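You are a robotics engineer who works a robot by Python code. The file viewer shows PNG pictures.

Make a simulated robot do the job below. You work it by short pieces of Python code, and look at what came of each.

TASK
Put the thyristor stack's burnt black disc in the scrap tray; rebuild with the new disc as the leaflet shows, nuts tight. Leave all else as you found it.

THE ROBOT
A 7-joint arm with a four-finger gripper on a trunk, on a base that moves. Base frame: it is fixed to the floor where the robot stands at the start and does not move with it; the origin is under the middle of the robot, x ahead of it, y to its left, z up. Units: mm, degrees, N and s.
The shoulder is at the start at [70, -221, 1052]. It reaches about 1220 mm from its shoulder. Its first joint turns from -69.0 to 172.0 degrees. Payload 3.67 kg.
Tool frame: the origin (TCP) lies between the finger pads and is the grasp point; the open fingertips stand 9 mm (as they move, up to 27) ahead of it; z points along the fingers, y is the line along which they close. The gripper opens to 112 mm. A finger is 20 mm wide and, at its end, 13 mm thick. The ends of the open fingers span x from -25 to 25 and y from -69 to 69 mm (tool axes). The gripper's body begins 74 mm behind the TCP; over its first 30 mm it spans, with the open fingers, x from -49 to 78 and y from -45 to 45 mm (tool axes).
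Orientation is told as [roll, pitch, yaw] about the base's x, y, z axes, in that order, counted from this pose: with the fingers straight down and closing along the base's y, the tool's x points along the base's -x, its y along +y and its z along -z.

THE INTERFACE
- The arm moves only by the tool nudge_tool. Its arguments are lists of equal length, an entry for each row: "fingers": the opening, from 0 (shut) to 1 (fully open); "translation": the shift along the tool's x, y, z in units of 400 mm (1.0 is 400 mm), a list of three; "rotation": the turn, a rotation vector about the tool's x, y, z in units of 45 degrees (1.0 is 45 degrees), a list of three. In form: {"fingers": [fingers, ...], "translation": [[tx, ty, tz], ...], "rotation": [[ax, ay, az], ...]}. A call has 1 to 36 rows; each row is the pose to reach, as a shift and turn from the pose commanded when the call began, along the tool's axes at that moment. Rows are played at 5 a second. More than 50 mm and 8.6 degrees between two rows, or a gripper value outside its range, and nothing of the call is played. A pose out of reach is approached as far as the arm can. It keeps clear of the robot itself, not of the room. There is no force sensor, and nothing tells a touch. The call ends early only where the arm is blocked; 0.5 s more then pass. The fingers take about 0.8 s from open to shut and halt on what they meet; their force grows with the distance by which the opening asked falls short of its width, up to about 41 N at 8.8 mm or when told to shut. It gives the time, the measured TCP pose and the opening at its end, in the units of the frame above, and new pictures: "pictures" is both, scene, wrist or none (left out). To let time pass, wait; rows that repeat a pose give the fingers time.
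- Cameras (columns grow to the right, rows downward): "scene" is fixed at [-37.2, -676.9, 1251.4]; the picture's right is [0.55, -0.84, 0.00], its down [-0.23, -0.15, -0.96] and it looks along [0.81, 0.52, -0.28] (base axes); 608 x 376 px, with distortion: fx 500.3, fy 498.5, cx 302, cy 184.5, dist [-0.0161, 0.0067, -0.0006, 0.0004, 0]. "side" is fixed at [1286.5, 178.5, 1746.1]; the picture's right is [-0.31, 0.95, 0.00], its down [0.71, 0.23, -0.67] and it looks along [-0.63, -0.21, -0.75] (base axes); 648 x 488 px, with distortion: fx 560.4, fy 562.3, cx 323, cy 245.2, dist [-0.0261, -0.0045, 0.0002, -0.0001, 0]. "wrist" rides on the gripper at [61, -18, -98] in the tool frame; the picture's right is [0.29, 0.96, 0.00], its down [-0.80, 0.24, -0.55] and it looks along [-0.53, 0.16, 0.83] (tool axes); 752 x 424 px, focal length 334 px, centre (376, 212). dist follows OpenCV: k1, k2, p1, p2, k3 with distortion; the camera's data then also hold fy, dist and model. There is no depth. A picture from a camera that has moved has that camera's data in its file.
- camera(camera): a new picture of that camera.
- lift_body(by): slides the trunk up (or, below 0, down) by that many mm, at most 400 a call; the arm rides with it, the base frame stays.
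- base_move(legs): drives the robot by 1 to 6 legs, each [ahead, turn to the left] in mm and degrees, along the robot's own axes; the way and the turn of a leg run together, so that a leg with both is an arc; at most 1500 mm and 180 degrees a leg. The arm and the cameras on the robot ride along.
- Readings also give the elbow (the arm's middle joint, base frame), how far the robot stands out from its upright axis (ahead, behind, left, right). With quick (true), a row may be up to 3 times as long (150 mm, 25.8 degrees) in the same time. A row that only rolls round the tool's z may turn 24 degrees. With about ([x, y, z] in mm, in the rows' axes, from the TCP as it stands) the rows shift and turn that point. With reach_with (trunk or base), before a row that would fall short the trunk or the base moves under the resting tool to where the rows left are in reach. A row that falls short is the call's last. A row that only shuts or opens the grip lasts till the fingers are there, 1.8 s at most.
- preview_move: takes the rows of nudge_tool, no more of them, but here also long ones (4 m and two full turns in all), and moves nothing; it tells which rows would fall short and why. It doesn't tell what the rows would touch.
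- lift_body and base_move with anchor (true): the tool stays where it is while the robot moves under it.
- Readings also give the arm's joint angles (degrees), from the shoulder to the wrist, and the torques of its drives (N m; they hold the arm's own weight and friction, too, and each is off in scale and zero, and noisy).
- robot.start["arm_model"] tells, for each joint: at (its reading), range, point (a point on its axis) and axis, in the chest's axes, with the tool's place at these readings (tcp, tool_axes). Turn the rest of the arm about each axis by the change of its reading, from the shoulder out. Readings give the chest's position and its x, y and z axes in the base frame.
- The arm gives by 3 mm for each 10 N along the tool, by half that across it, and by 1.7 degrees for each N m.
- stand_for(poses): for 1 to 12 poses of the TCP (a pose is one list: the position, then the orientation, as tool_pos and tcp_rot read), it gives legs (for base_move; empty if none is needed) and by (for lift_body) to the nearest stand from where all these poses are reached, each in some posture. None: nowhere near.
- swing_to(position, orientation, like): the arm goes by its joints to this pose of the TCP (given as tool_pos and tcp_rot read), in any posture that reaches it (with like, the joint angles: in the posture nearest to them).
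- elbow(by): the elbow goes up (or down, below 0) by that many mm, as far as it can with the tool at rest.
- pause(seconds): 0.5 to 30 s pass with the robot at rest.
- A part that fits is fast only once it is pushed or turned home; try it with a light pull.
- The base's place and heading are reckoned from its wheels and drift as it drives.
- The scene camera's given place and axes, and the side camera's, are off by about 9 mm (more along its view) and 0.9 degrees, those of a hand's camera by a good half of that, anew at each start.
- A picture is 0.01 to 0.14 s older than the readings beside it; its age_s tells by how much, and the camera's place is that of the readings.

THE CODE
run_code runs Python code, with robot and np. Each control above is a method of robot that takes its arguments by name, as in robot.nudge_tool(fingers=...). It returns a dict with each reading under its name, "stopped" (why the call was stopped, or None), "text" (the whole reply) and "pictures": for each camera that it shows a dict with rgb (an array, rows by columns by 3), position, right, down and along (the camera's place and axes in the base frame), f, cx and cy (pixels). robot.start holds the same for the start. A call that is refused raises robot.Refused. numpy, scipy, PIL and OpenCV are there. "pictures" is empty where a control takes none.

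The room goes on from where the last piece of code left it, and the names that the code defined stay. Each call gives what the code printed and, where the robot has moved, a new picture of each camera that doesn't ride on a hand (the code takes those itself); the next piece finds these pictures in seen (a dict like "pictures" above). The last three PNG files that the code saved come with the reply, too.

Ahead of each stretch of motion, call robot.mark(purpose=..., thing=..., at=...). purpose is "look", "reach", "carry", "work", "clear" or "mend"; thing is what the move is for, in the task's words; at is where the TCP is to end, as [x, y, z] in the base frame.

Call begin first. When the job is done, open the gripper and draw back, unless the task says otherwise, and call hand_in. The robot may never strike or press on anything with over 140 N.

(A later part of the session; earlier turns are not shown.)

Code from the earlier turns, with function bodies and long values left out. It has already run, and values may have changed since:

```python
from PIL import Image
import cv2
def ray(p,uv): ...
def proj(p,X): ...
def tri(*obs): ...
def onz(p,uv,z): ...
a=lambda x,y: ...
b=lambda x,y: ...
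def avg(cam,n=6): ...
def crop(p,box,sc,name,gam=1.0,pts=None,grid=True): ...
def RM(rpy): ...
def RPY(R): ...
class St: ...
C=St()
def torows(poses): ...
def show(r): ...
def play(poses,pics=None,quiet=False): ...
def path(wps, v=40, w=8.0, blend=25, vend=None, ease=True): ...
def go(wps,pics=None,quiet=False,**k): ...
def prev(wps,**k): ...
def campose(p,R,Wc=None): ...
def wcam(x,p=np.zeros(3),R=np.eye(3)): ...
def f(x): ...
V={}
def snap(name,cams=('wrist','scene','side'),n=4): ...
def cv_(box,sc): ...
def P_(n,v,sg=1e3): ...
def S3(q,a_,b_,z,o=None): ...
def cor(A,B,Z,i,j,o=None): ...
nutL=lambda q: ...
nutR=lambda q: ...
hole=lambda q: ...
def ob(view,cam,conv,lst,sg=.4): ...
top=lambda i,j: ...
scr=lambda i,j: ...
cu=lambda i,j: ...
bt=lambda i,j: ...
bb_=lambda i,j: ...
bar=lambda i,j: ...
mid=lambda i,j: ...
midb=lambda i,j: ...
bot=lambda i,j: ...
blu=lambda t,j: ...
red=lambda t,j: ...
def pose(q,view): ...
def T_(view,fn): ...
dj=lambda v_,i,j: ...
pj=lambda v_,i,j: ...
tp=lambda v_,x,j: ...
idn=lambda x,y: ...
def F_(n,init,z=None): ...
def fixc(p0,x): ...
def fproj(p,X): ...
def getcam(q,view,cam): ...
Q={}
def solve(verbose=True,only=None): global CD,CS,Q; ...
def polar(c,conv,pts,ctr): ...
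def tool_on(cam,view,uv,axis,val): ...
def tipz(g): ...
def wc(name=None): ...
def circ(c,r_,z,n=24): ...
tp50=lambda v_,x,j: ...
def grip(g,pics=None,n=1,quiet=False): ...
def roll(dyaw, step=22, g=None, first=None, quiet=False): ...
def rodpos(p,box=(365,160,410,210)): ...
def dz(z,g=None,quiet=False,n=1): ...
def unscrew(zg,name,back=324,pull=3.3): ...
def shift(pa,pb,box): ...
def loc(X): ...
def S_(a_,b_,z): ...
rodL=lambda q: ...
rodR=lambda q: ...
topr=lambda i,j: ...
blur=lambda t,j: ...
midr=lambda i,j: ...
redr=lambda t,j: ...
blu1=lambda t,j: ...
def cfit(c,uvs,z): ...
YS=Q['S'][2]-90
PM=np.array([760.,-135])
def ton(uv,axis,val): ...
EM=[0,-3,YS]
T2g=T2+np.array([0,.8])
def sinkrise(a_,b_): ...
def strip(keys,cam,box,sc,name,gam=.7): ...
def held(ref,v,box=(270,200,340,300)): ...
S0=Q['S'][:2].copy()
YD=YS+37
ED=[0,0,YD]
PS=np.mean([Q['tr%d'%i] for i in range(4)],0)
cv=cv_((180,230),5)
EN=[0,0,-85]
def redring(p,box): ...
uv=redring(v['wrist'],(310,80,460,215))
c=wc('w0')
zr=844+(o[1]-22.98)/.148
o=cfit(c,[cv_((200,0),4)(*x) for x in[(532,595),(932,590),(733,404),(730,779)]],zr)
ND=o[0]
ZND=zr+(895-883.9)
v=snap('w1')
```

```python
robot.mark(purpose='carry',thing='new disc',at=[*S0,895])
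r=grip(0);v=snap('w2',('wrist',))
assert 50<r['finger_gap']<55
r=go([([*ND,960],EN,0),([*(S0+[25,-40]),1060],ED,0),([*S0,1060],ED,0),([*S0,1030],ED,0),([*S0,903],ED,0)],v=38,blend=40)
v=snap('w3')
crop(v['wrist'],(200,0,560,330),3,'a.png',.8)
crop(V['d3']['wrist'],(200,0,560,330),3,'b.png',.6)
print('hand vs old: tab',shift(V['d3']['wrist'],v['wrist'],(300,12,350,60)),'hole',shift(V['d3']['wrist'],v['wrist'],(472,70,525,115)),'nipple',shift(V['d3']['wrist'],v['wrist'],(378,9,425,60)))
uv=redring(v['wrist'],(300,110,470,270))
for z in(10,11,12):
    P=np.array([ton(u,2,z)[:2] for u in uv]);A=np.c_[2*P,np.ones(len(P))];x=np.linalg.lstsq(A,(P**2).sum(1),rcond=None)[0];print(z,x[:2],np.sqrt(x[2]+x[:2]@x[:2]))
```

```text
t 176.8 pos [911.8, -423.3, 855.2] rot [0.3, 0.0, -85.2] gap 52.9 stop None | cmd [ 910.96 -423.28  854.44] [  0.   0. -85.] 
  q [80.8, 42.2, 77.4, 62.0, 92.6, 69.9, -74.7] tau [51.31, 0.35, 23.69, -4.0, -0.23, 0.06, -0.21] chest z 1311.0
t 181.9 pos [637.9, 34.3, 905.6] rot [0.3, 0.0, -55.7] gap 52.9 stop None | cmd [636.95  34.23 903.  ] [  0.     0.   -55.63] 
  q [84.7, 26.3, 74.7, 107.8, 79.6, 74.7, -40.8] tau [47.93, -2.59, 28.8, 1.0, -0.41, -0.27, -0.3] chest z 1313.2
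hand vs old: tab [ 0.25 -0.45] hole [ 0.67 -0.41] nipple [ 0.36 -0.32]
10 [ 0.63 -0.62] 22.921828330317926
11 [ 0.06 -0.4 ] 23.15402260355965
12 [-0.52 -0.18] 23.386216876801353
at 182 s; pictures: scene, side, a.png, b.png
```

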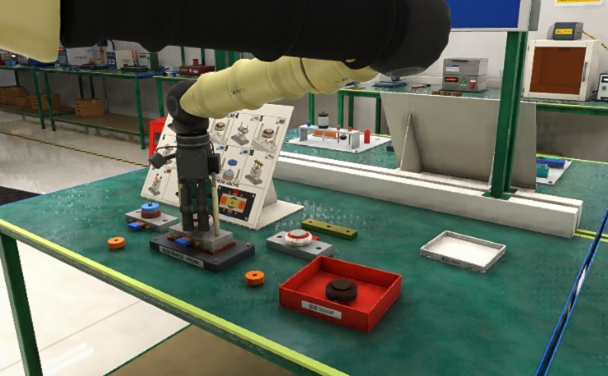

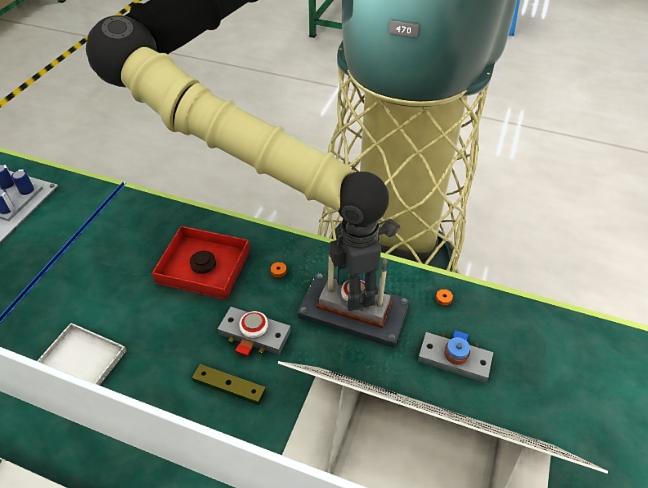

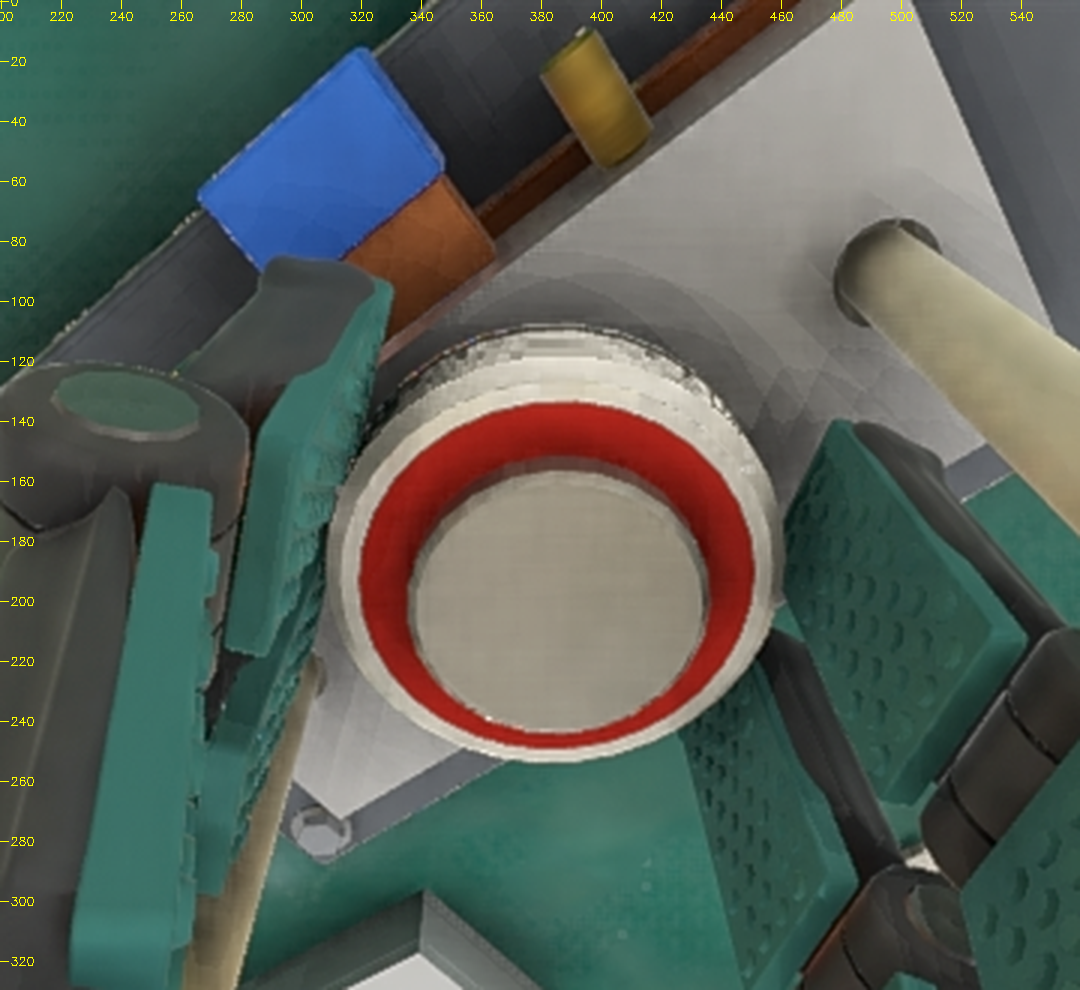

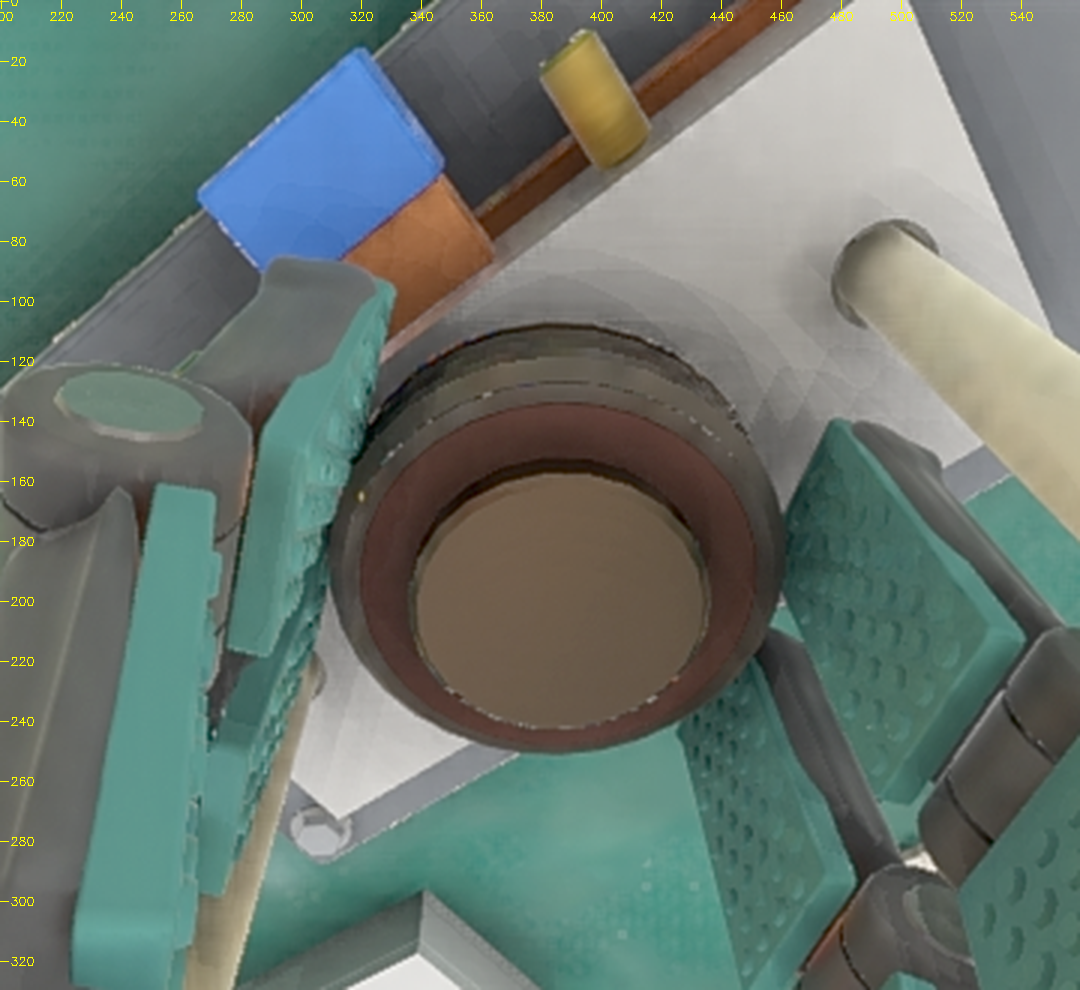

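```python
r=dz(892.3,n=4);v=snap('w4')
print('hand vs old seated: hole',shift(V['d2']['wrist'],v['wrist'],(480,75,530,120)),'scene',shift(V['d2']['scene'],v['scene'],(178,160,208,190))*2.05)
crop(v['wrist'],(200,0,560,330),3,'a.png',.8)
```

```text
t 182.9 pos [637.4, 34.9, 897.4] rot [0.1, 0.3, -55.7] gap 52.9 stop None | cmd [636.95  34.23 892.3 ] [  0.     0.   -55.63] 
  q [84.2, 26.1, 74.3, 107.3, 79.3, 74.0, -41.0] tau [45.19, -1.64, 24.57, 0.8, -0.68, -0.63, -0.32] chest z 1313.8
hand vs old seated: hole [-3.62  0.81] scene [-0.38 -0.08]
at 183 s; pictures: scene, side, a.png
```

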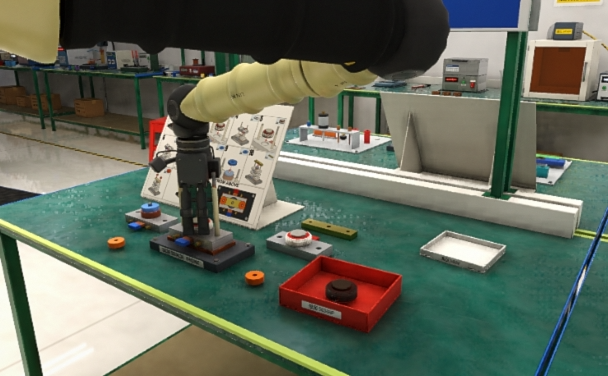

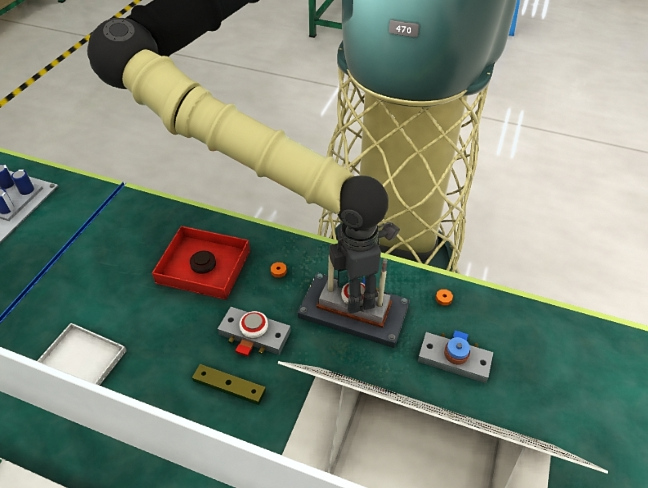

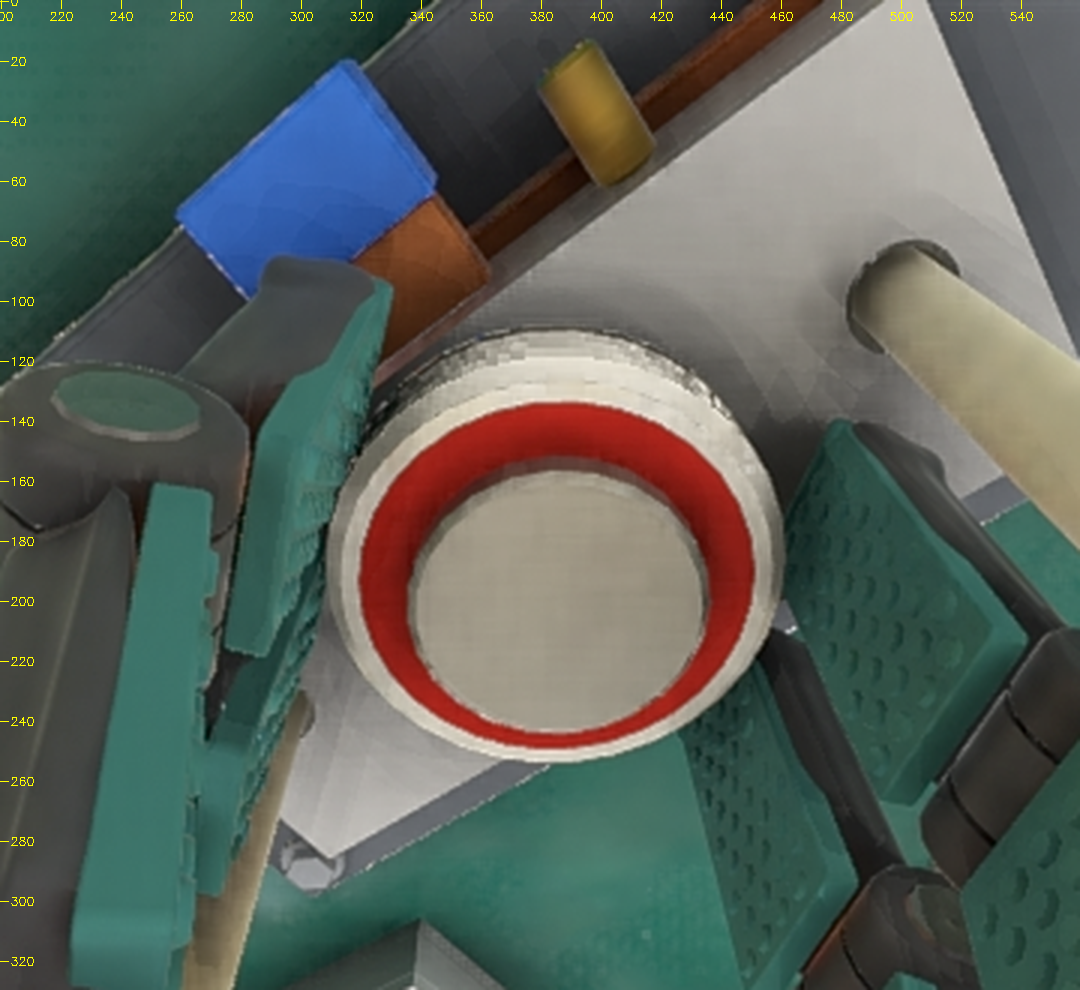

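```python
robot.mark(purpose='clear',thing='new disc',at=[*S0,895])
r=play([(np.r_[S0,894.],C.R,68)])
v=snap('w5')
crop(v['wrist'],(280,0,560,310),4,'a.png',.8)
crop(V['d1']['wrist'],(280,0,560,310),4,'b.png',.6)
print([shift(V['d1']['wrist'],v['wrist'],b_) for b_ in[(295,15,352,68),(480,75,530,120),(380,9,425,65),(292,270,325,300)]])
```

```text
t 183.6 pos [635.8, 34.2, 896.2] rot [0.1, -0.2, -55.7] gap 68.5 stop None | cmd [636.95  34.23 894.  ] [  0.     0.   -55.63] 
  q [84.2, 26.1, 74.1, 107.5, 78.9, 74.2, -40.6] tau [46.69, -1.36, 27.08, 1.11, -0.63, -0.08, -0.21] chest z 1313.6
[array([-0.96,  0.21]), array([0.44, 1.12]), array([-0.31,  0.71]), array([-0.23,  1.04])]
at 184 s; pictures: scene, side, a.png, b.png
```

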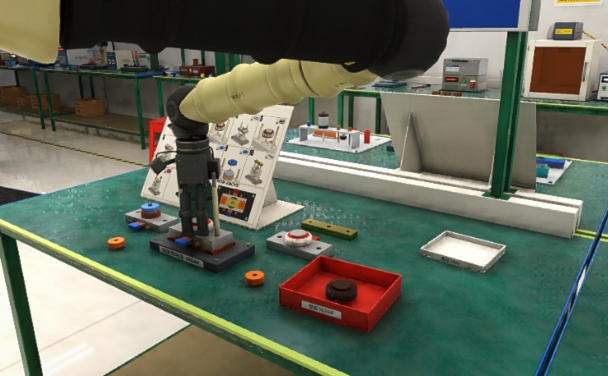

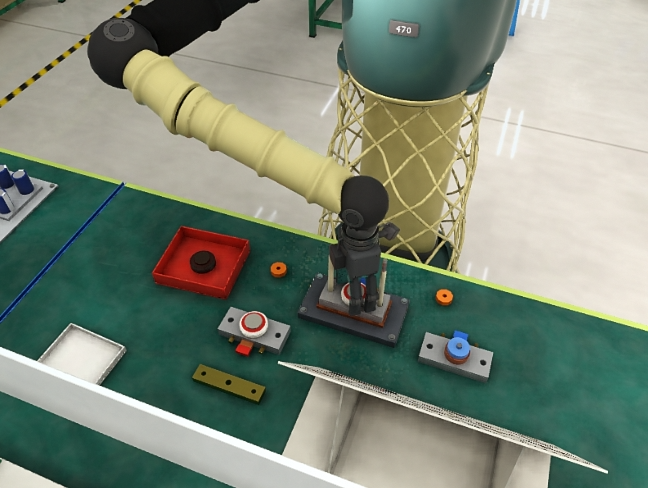

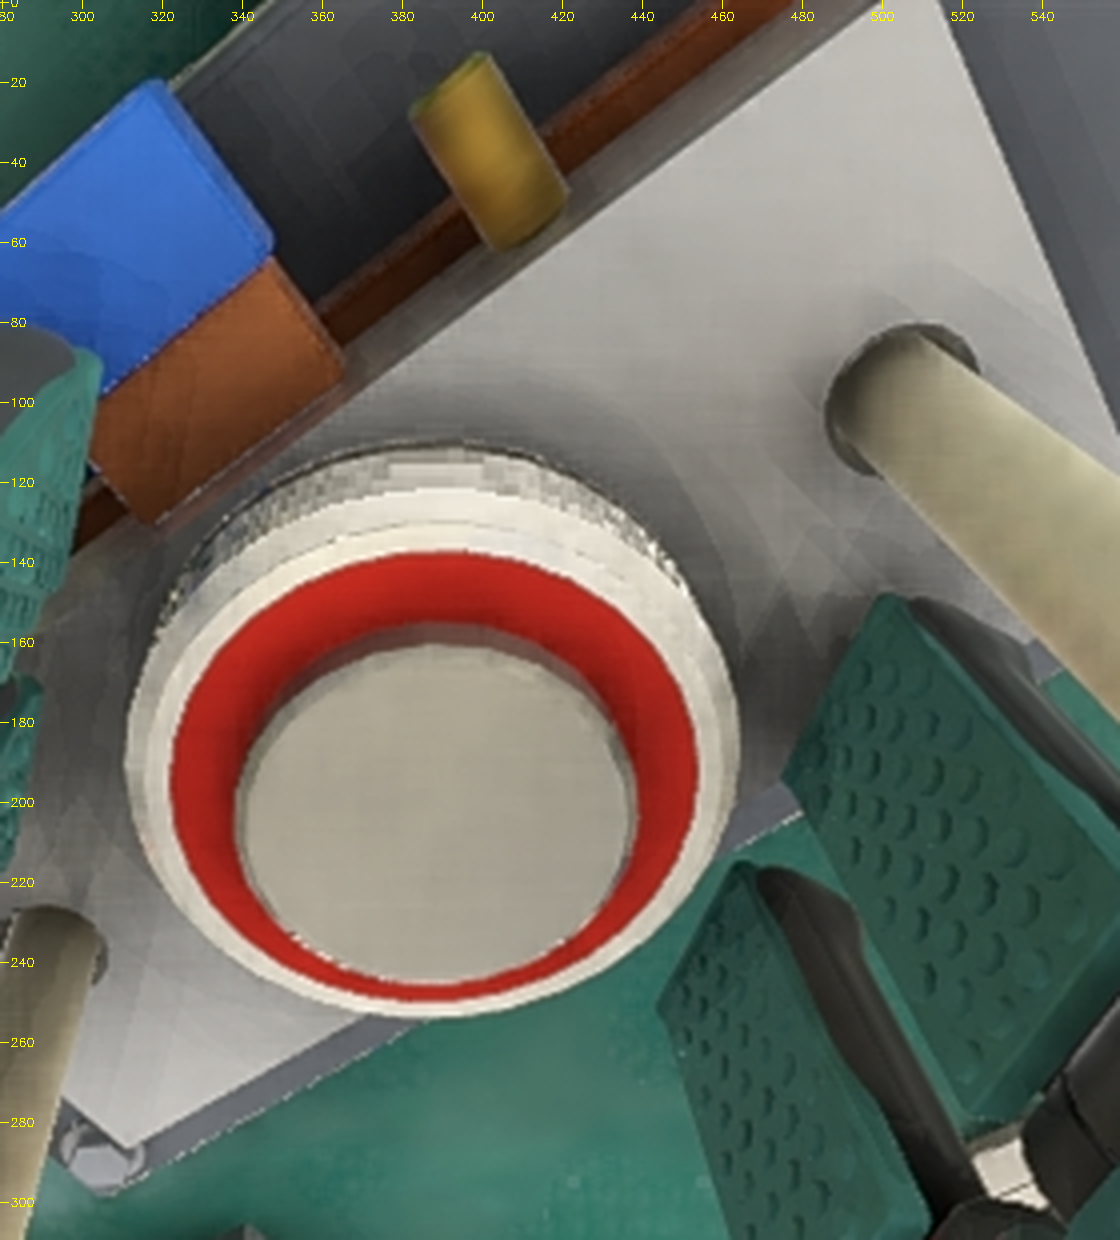

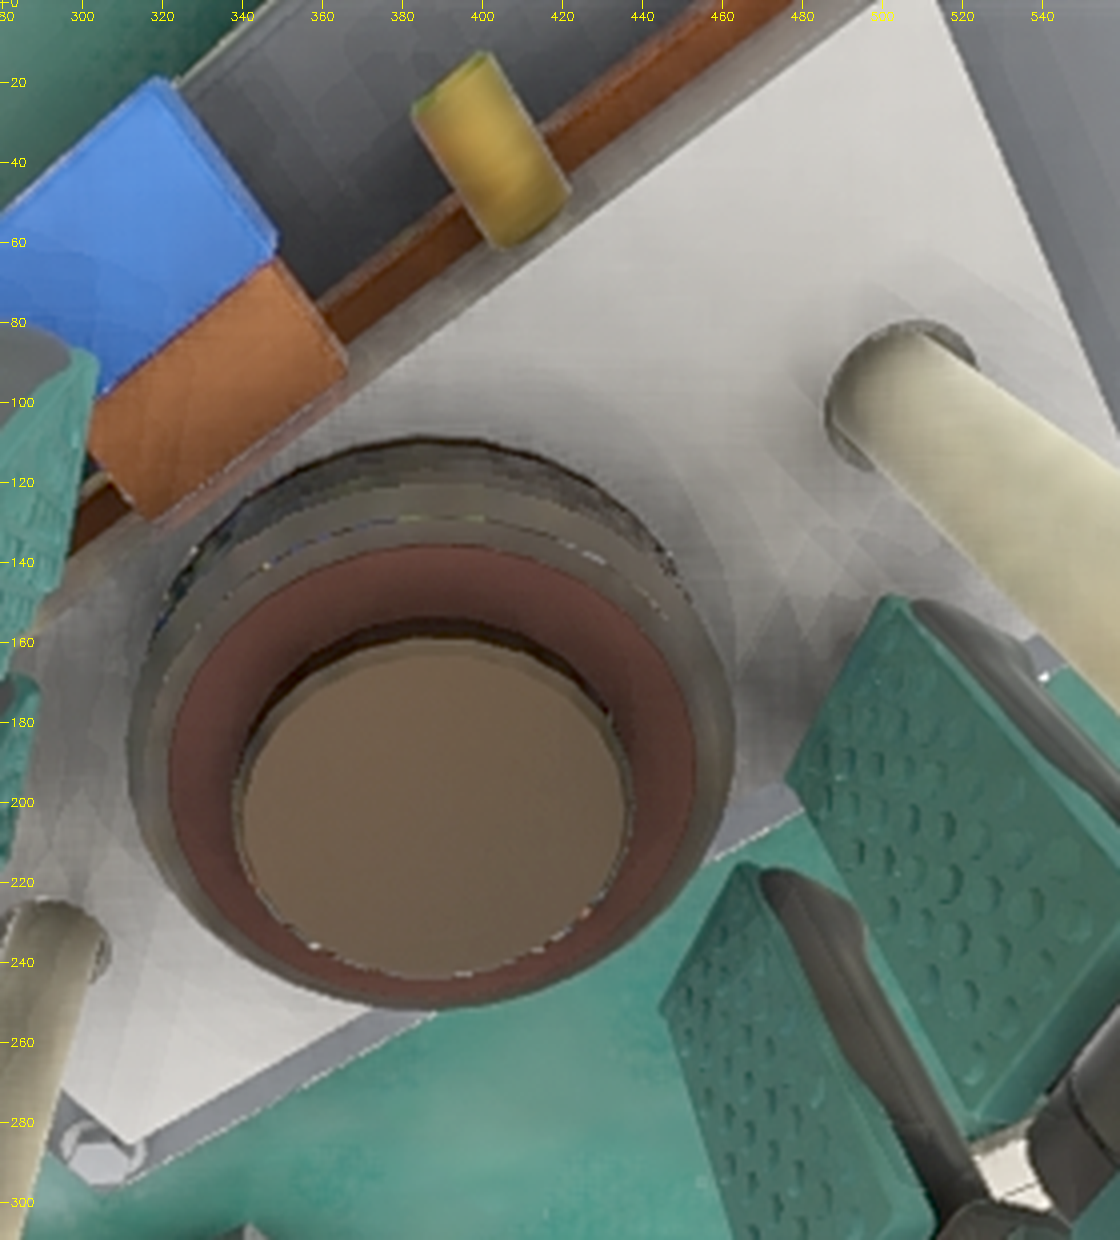

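```python
robot.mark(purpose='reach',thing='middle heat sink',at=[*PM,841])
r=go([([*S0,1030],ED,68),([*S0,1060],ED,70),([*(PM+[-10,15]),1030],[0,-2,YS+8],100),([*PM,900],EM,102),([*PM,841.0],EM,102)],v=36,blend=28)
v=snap('r0')
print([shift(V['pm3']['wrist'],v['wrist'],b_) for b_ in[(368,9,430,70),(270,200,340,300),(440,175,520,260)]])
crop(v['wrist'],(160,0,640,400),3,'a.png',.8)
crop(v['scene'],(140,150,250,270),9,'c.png',.7)
```

```text
t 187.6 pos [761.5, -134.4, 843.2] rot [-0.2, -2.8, -92.6] gap 102.8 stop None | cmd [ 760. -135.  841.] [  0.    -3.   -92.63] 
  q [82.3, 35.4, 73.2, 93.3, 80.8, 71.9, -26.7] tau [48.44, -0.91, 27.18, -0.43, -0.7, -0.32, -0.29] chest z 1307.0
[array([-3.89, -1.6 ]), array([-4.05, -1.17]), array([-2.99, -0.4 ])]
at 188 s; pictures: scene, side, a.png, c.png
```

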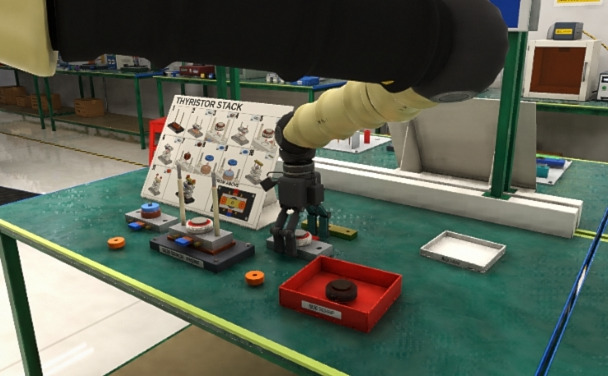

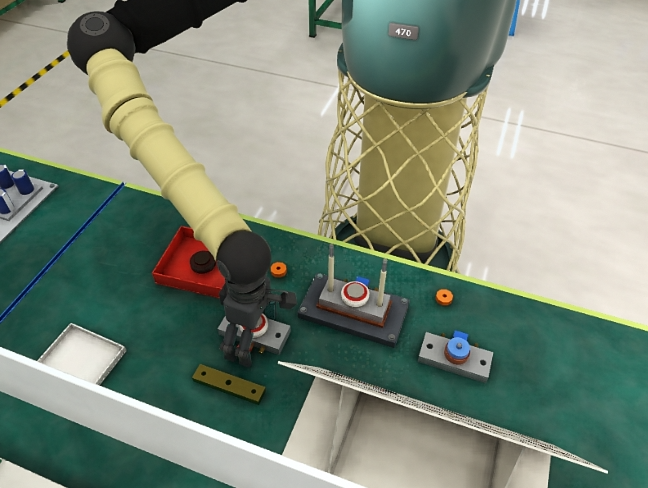

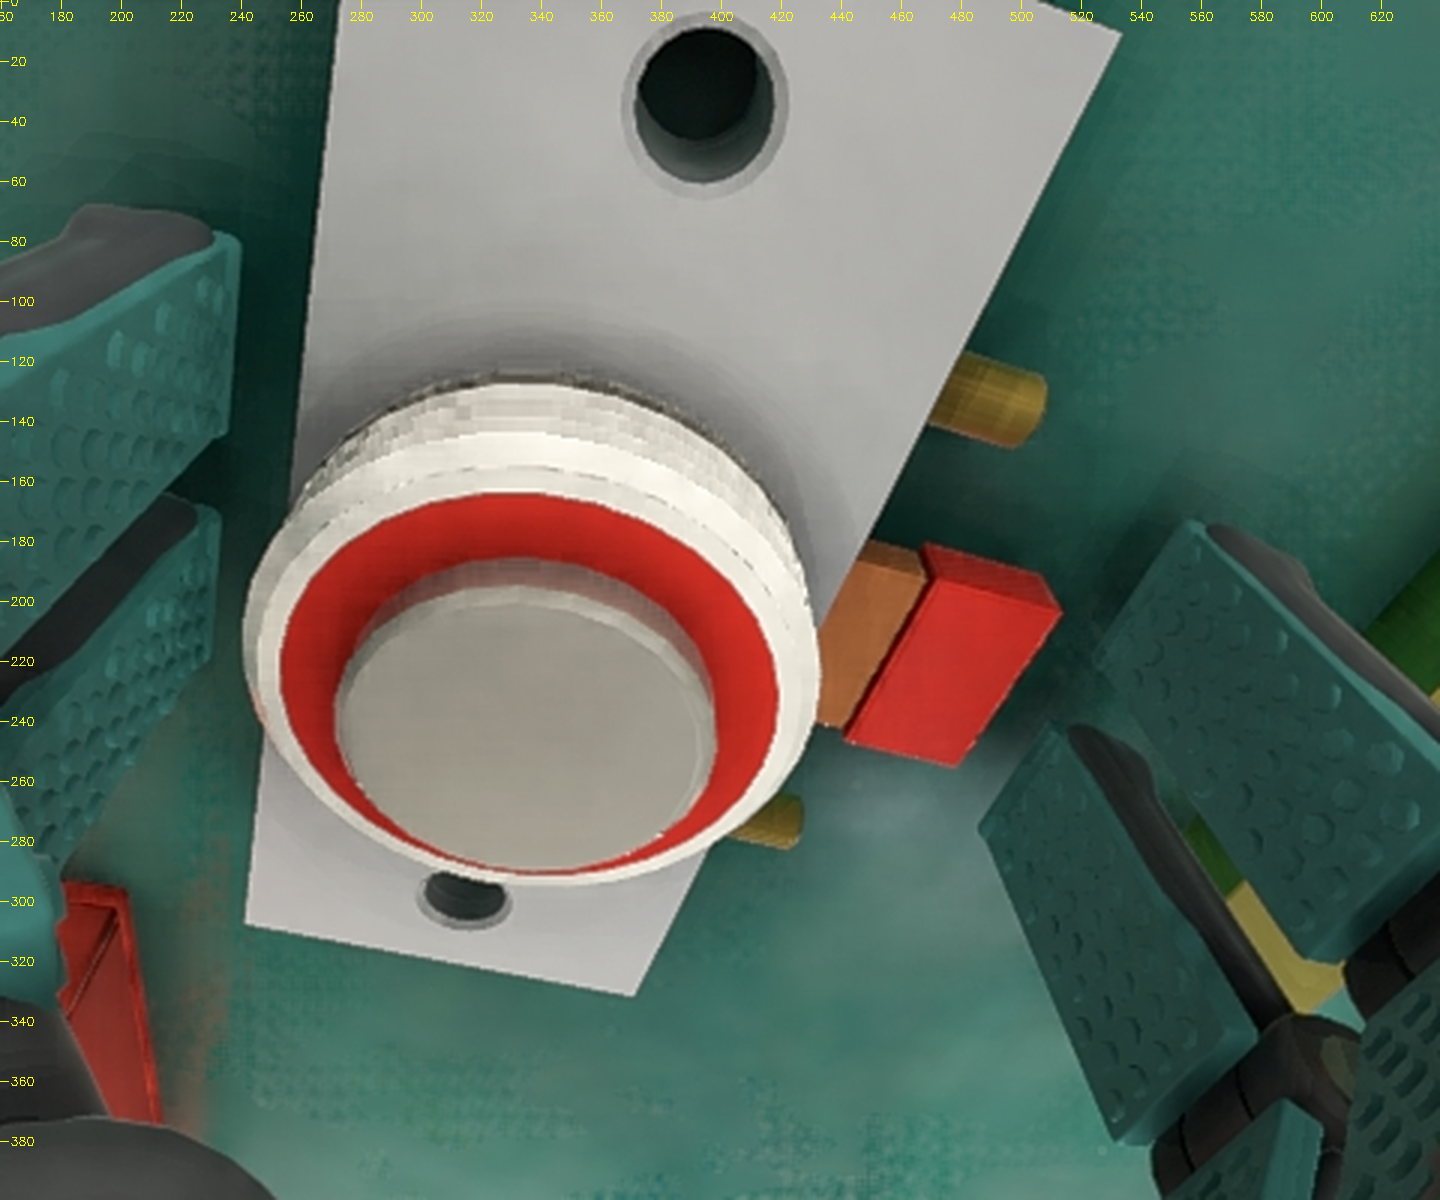

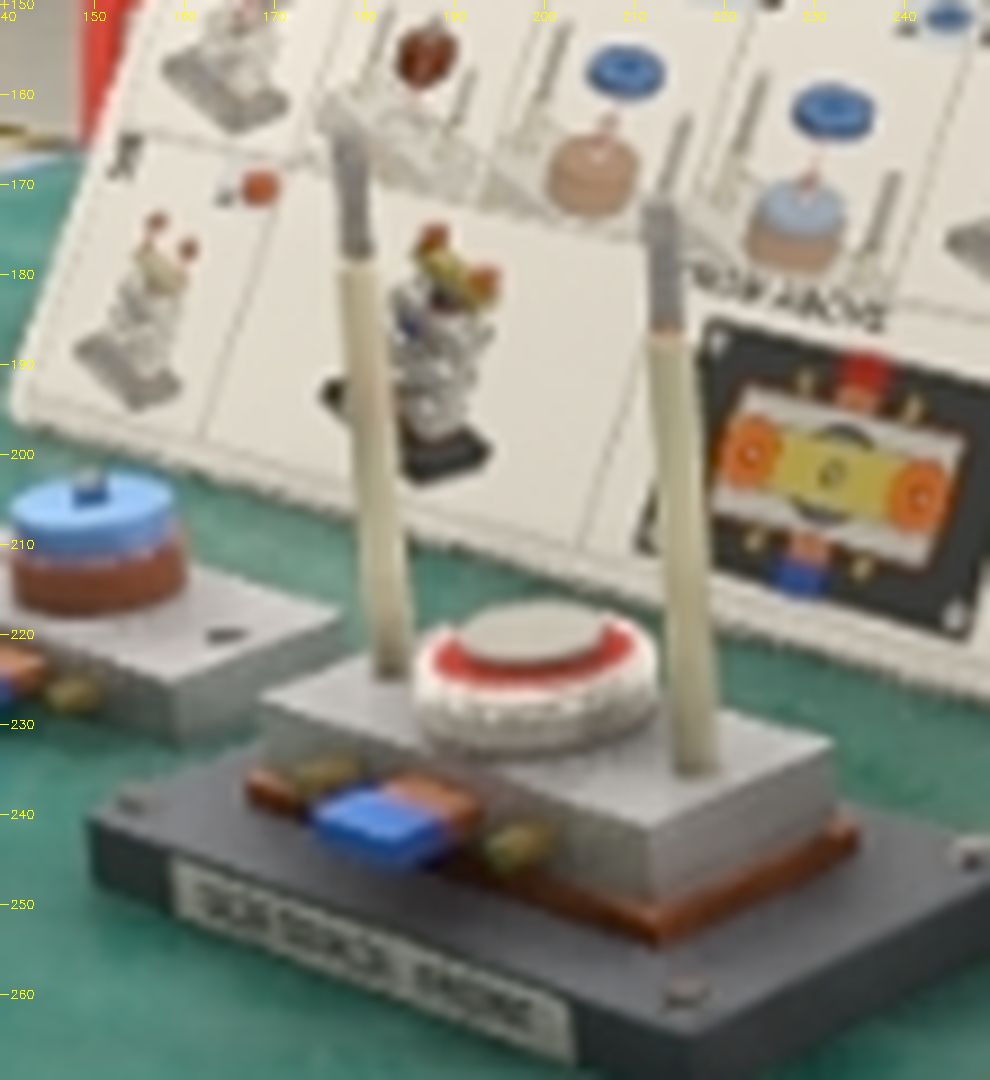

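```python
robot.mark(purpose='carry',thing='middle heat sink with the good disc',at=[*T2g,907.5])
r=grip(0);v=snap('r1',('wrist',));held('m9',v)
r=go([([*PM,853],EM,0)],v=6);v=snap('r2',('wrist',))
if held('r1',v) and r['finger_gap']>83:
    r=go([([*PM,900],EM,0),([*(PM+[-8,15]),1045],EM,0),([*T2g,1045],EM,0),([*T2g,1025],EM,0)],v=28,blend=25)
    v=snap('r3');held('m9',v)
    print('sink hole',shift(V['m9']['wrist'],v['wrist'],(440,175,520,260)),'leaflet',shift(V['m9']['wrist'],v['wrist'],(530,60,630,160)),'scene sink',shift(V['m9']['scene'],v['scene'],(170,140,228,168))*2.05,'side',shift(V['m9']['side'],v['side'],(318,240,398,280))*1.8)
    A=[]
    for k in('m9','r3'):
        crop(V[k]['wrist'],(355,0,435,75),9,'a.png',.7);A.append(np.array(Image.open('a.png')))
    Image.fromarray(np.hstack(A)).save('a.png')
    strip(('m9','r3'),'scene',(160,130,240,200),9,'b.png')
crop(v['wrist'],(160,0,640,400),3,'c.png',.8)
```

```text
t 188.7 pos [762.0, -134.2, 843.2] rot [-0.3, -2.7, -92.5] gap 84.0 stop None | cmd [ 760. -135.  841.] [  0.    -3.   -92.63] 
  q [82.3, 35.3, 73.2, 93.1, 81.0, 71.9, -27.0] tau [48.5, -0.72, 27.02, 0.45, -0.24, -0.19, -0.15] chest z 1307.0
in-hand shift [-0.86 -1.33]
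t 189.8 pos [761.3, -135.4, 855.1] rot [0.0, -2.8, -92.6] gap 84.0 stop None | cmd [ 760. -135.  853.] [  0.    -3.   -92.63] 
  q [83.2, 35.7, 73.3, 94.1, 81.2, 72.4, -26.5] tau [53.68, -0.6, 31.79, 0.35, -0.4, 0.09, -0.25] chest z 1308.7
in-hand shift [ 0.01 -0.09]
t 193.4 pos [653.1, 32.8, 1027.1] rot [0.1, -2.8, -92.6] gap 84.0 stop None | cmd [ 650.94   34.39 1025.  ] [  0.    -3.   -92.63] 
  q [93.7, 26.1, 78.9, 108.7, 89.8, 82.7, -5.1] tau [51.79, -1.22, 32.62, -2.73, -0.53, -0.03, -0.31] chest z 1308.3
in-hand shift [-0.73 -1.36]
sink hole [0.51 0.32] leaflet [-0.81  0.37] scene sink [ 0.38 -0.04] side [-0.14  0.  ]
at 193 s; pictures: scene, side, a.png, b.png, c.png
```

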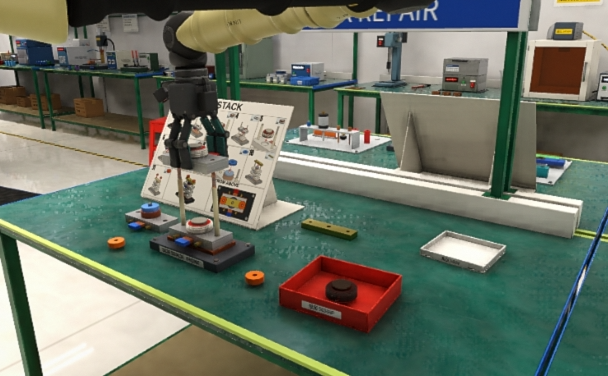

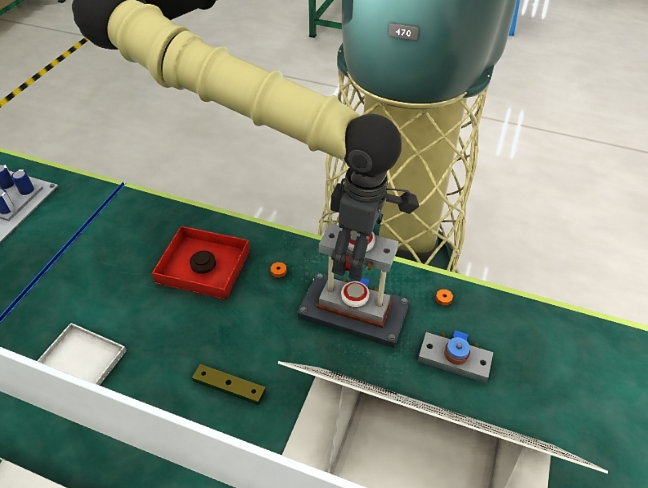

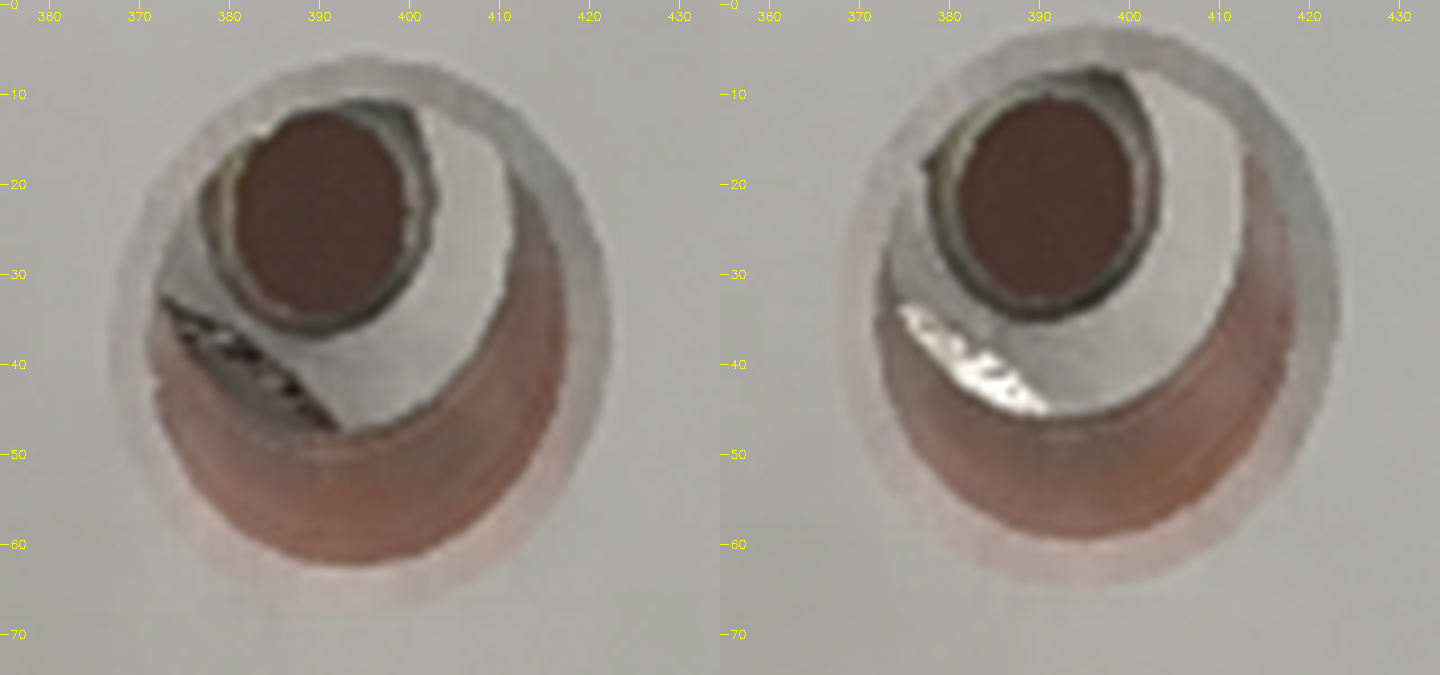

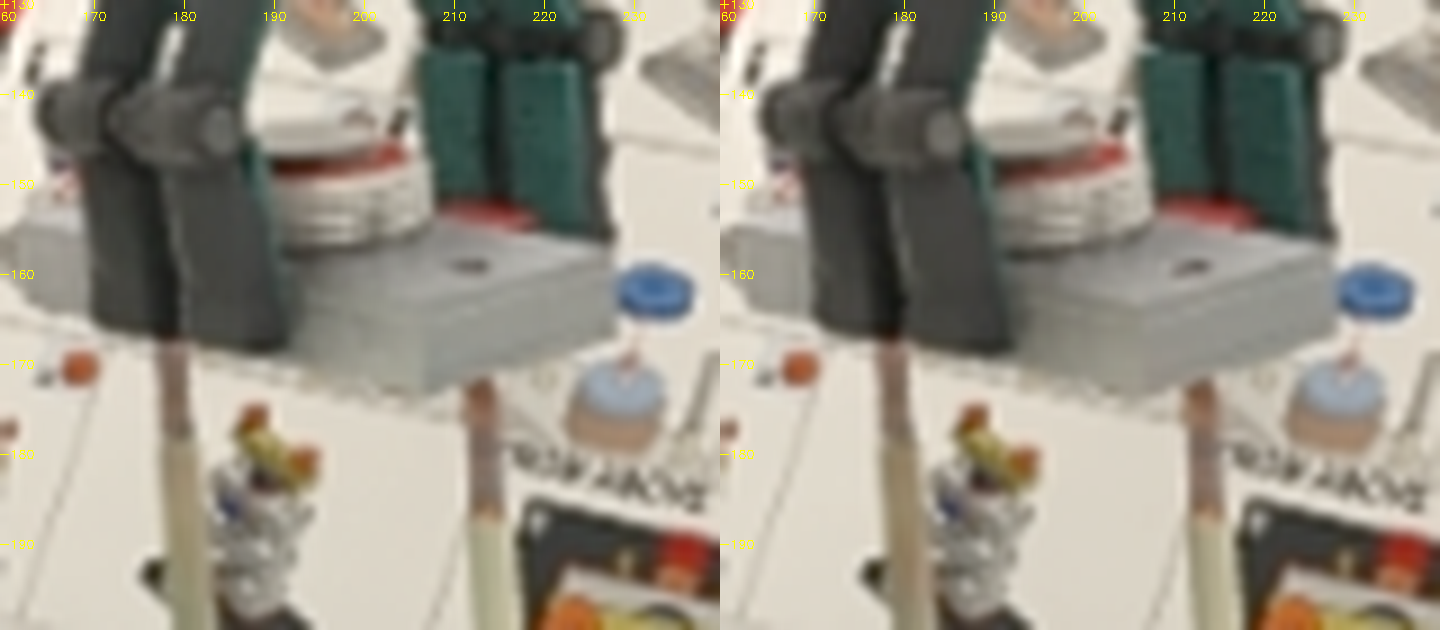

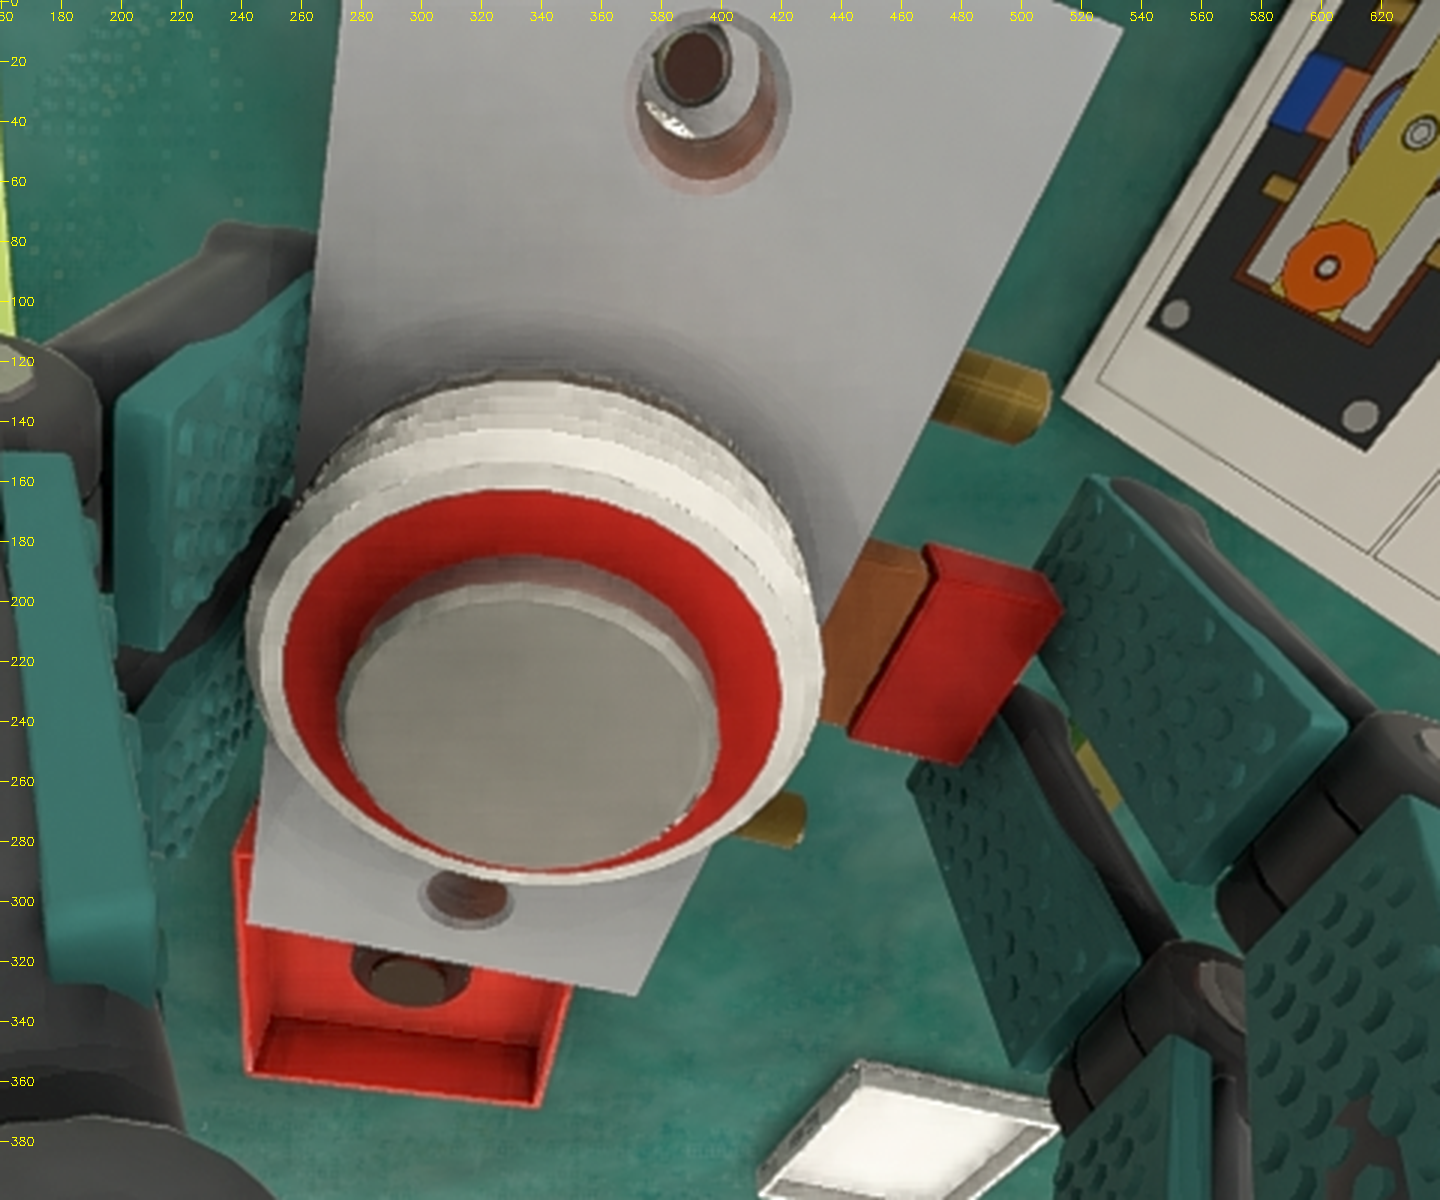

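```python
ok=True
for i,(z,vv) in enumerate(((1010,8),(980,8),(914,14))):
    r=go([([*T2g,z],EM,0)],v=vv);v=snap('r4%d'%i,('wrist','scene'),n=2)
    ok=held('r3',v) and r['joint torques'][2]>28 and abs(r['tool_pos'][2]-z-2)<2.2
    if not ok: break
if ok:
    r=dz(905.3,n=4);v=snap('r5');held('r3',v)
    print('sink vs first seat',shift(V['m6']['scene'],v['scene'],(204,218,234,236))*2.05)
    strip(('m6','r5'),'scene',(160,160,240,245),9,'b.png')
crop(v['wrist'],(160,0,640,400),3,'c.png',.8)
```

```text
t 194.5 pos [652.2, 33.9, 1011.4] rot [0.0, -2.8, -92.6] gap 84.0 stop None | cmd [ 650.94   34.39 1010.  ] [  0.    -3.   -92.63] 
  q [91.6, 26.0, 78.8, 108.3, 87.7, 82.4, -5.0] tau [51.41, -1.6, 32.12, -0.92, -0.42, -0.28, -0.08] chest z 1314.7
in-hand shift [0.04 0.02]
t 196.2 pos [651.5, 35.0, 981.2] rot [0.0, -2.8, -92.6] gap 84.0 stop None | cmd [650.94  34.39 980.  ] [  0.    -3.   -92.63] 
  q [90.1, 25.6, 77.2, 107.7, 85.9, 80.6, -5.0] tau [51.04, -1.34, 32.58, -0.39, -0.17, -0.22, -0.25] chest z 1314.7
in-hand shift [-0.3 -0.2]
t 197.8 pos [652.4, 35.2, 916.6] rot [0.0, -2.8, -92.6] gap 84.0 stop None | cmd [650.94  34.39 914.  ] [  0.    -3.   -92.63] 
  q [86.7, 24.7, 74.3, 105.7, 82.0, 77.2, -4.9] tau [51.95, -1.71, 32.55, 0.27, -0.36, 0.03, -0.15] chest z 1308.5
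in-hand shift [-0.36 -0.18]
t 198.8 pos [653.0, 35.5, 908.5] rot [-0.1, -2.8, -92.5] gap 84.0 stop None | cmd [650.94  34.39 905.3 ] [  0.    -3.   -92.63] 
  q [86.3, 24.5, 73.9, 105.3, 81.7, 76.8, -5.0] tau [48.47, -2.71, 30.66, 0.98, -0.43, -1.12, -0.22] chest z 1308.6
in-hand shift [-0.5  -0.24]
sink vs first seat [-0.17  0.15]
at 199 s; pictures: scene, side, b.png, c.png
```

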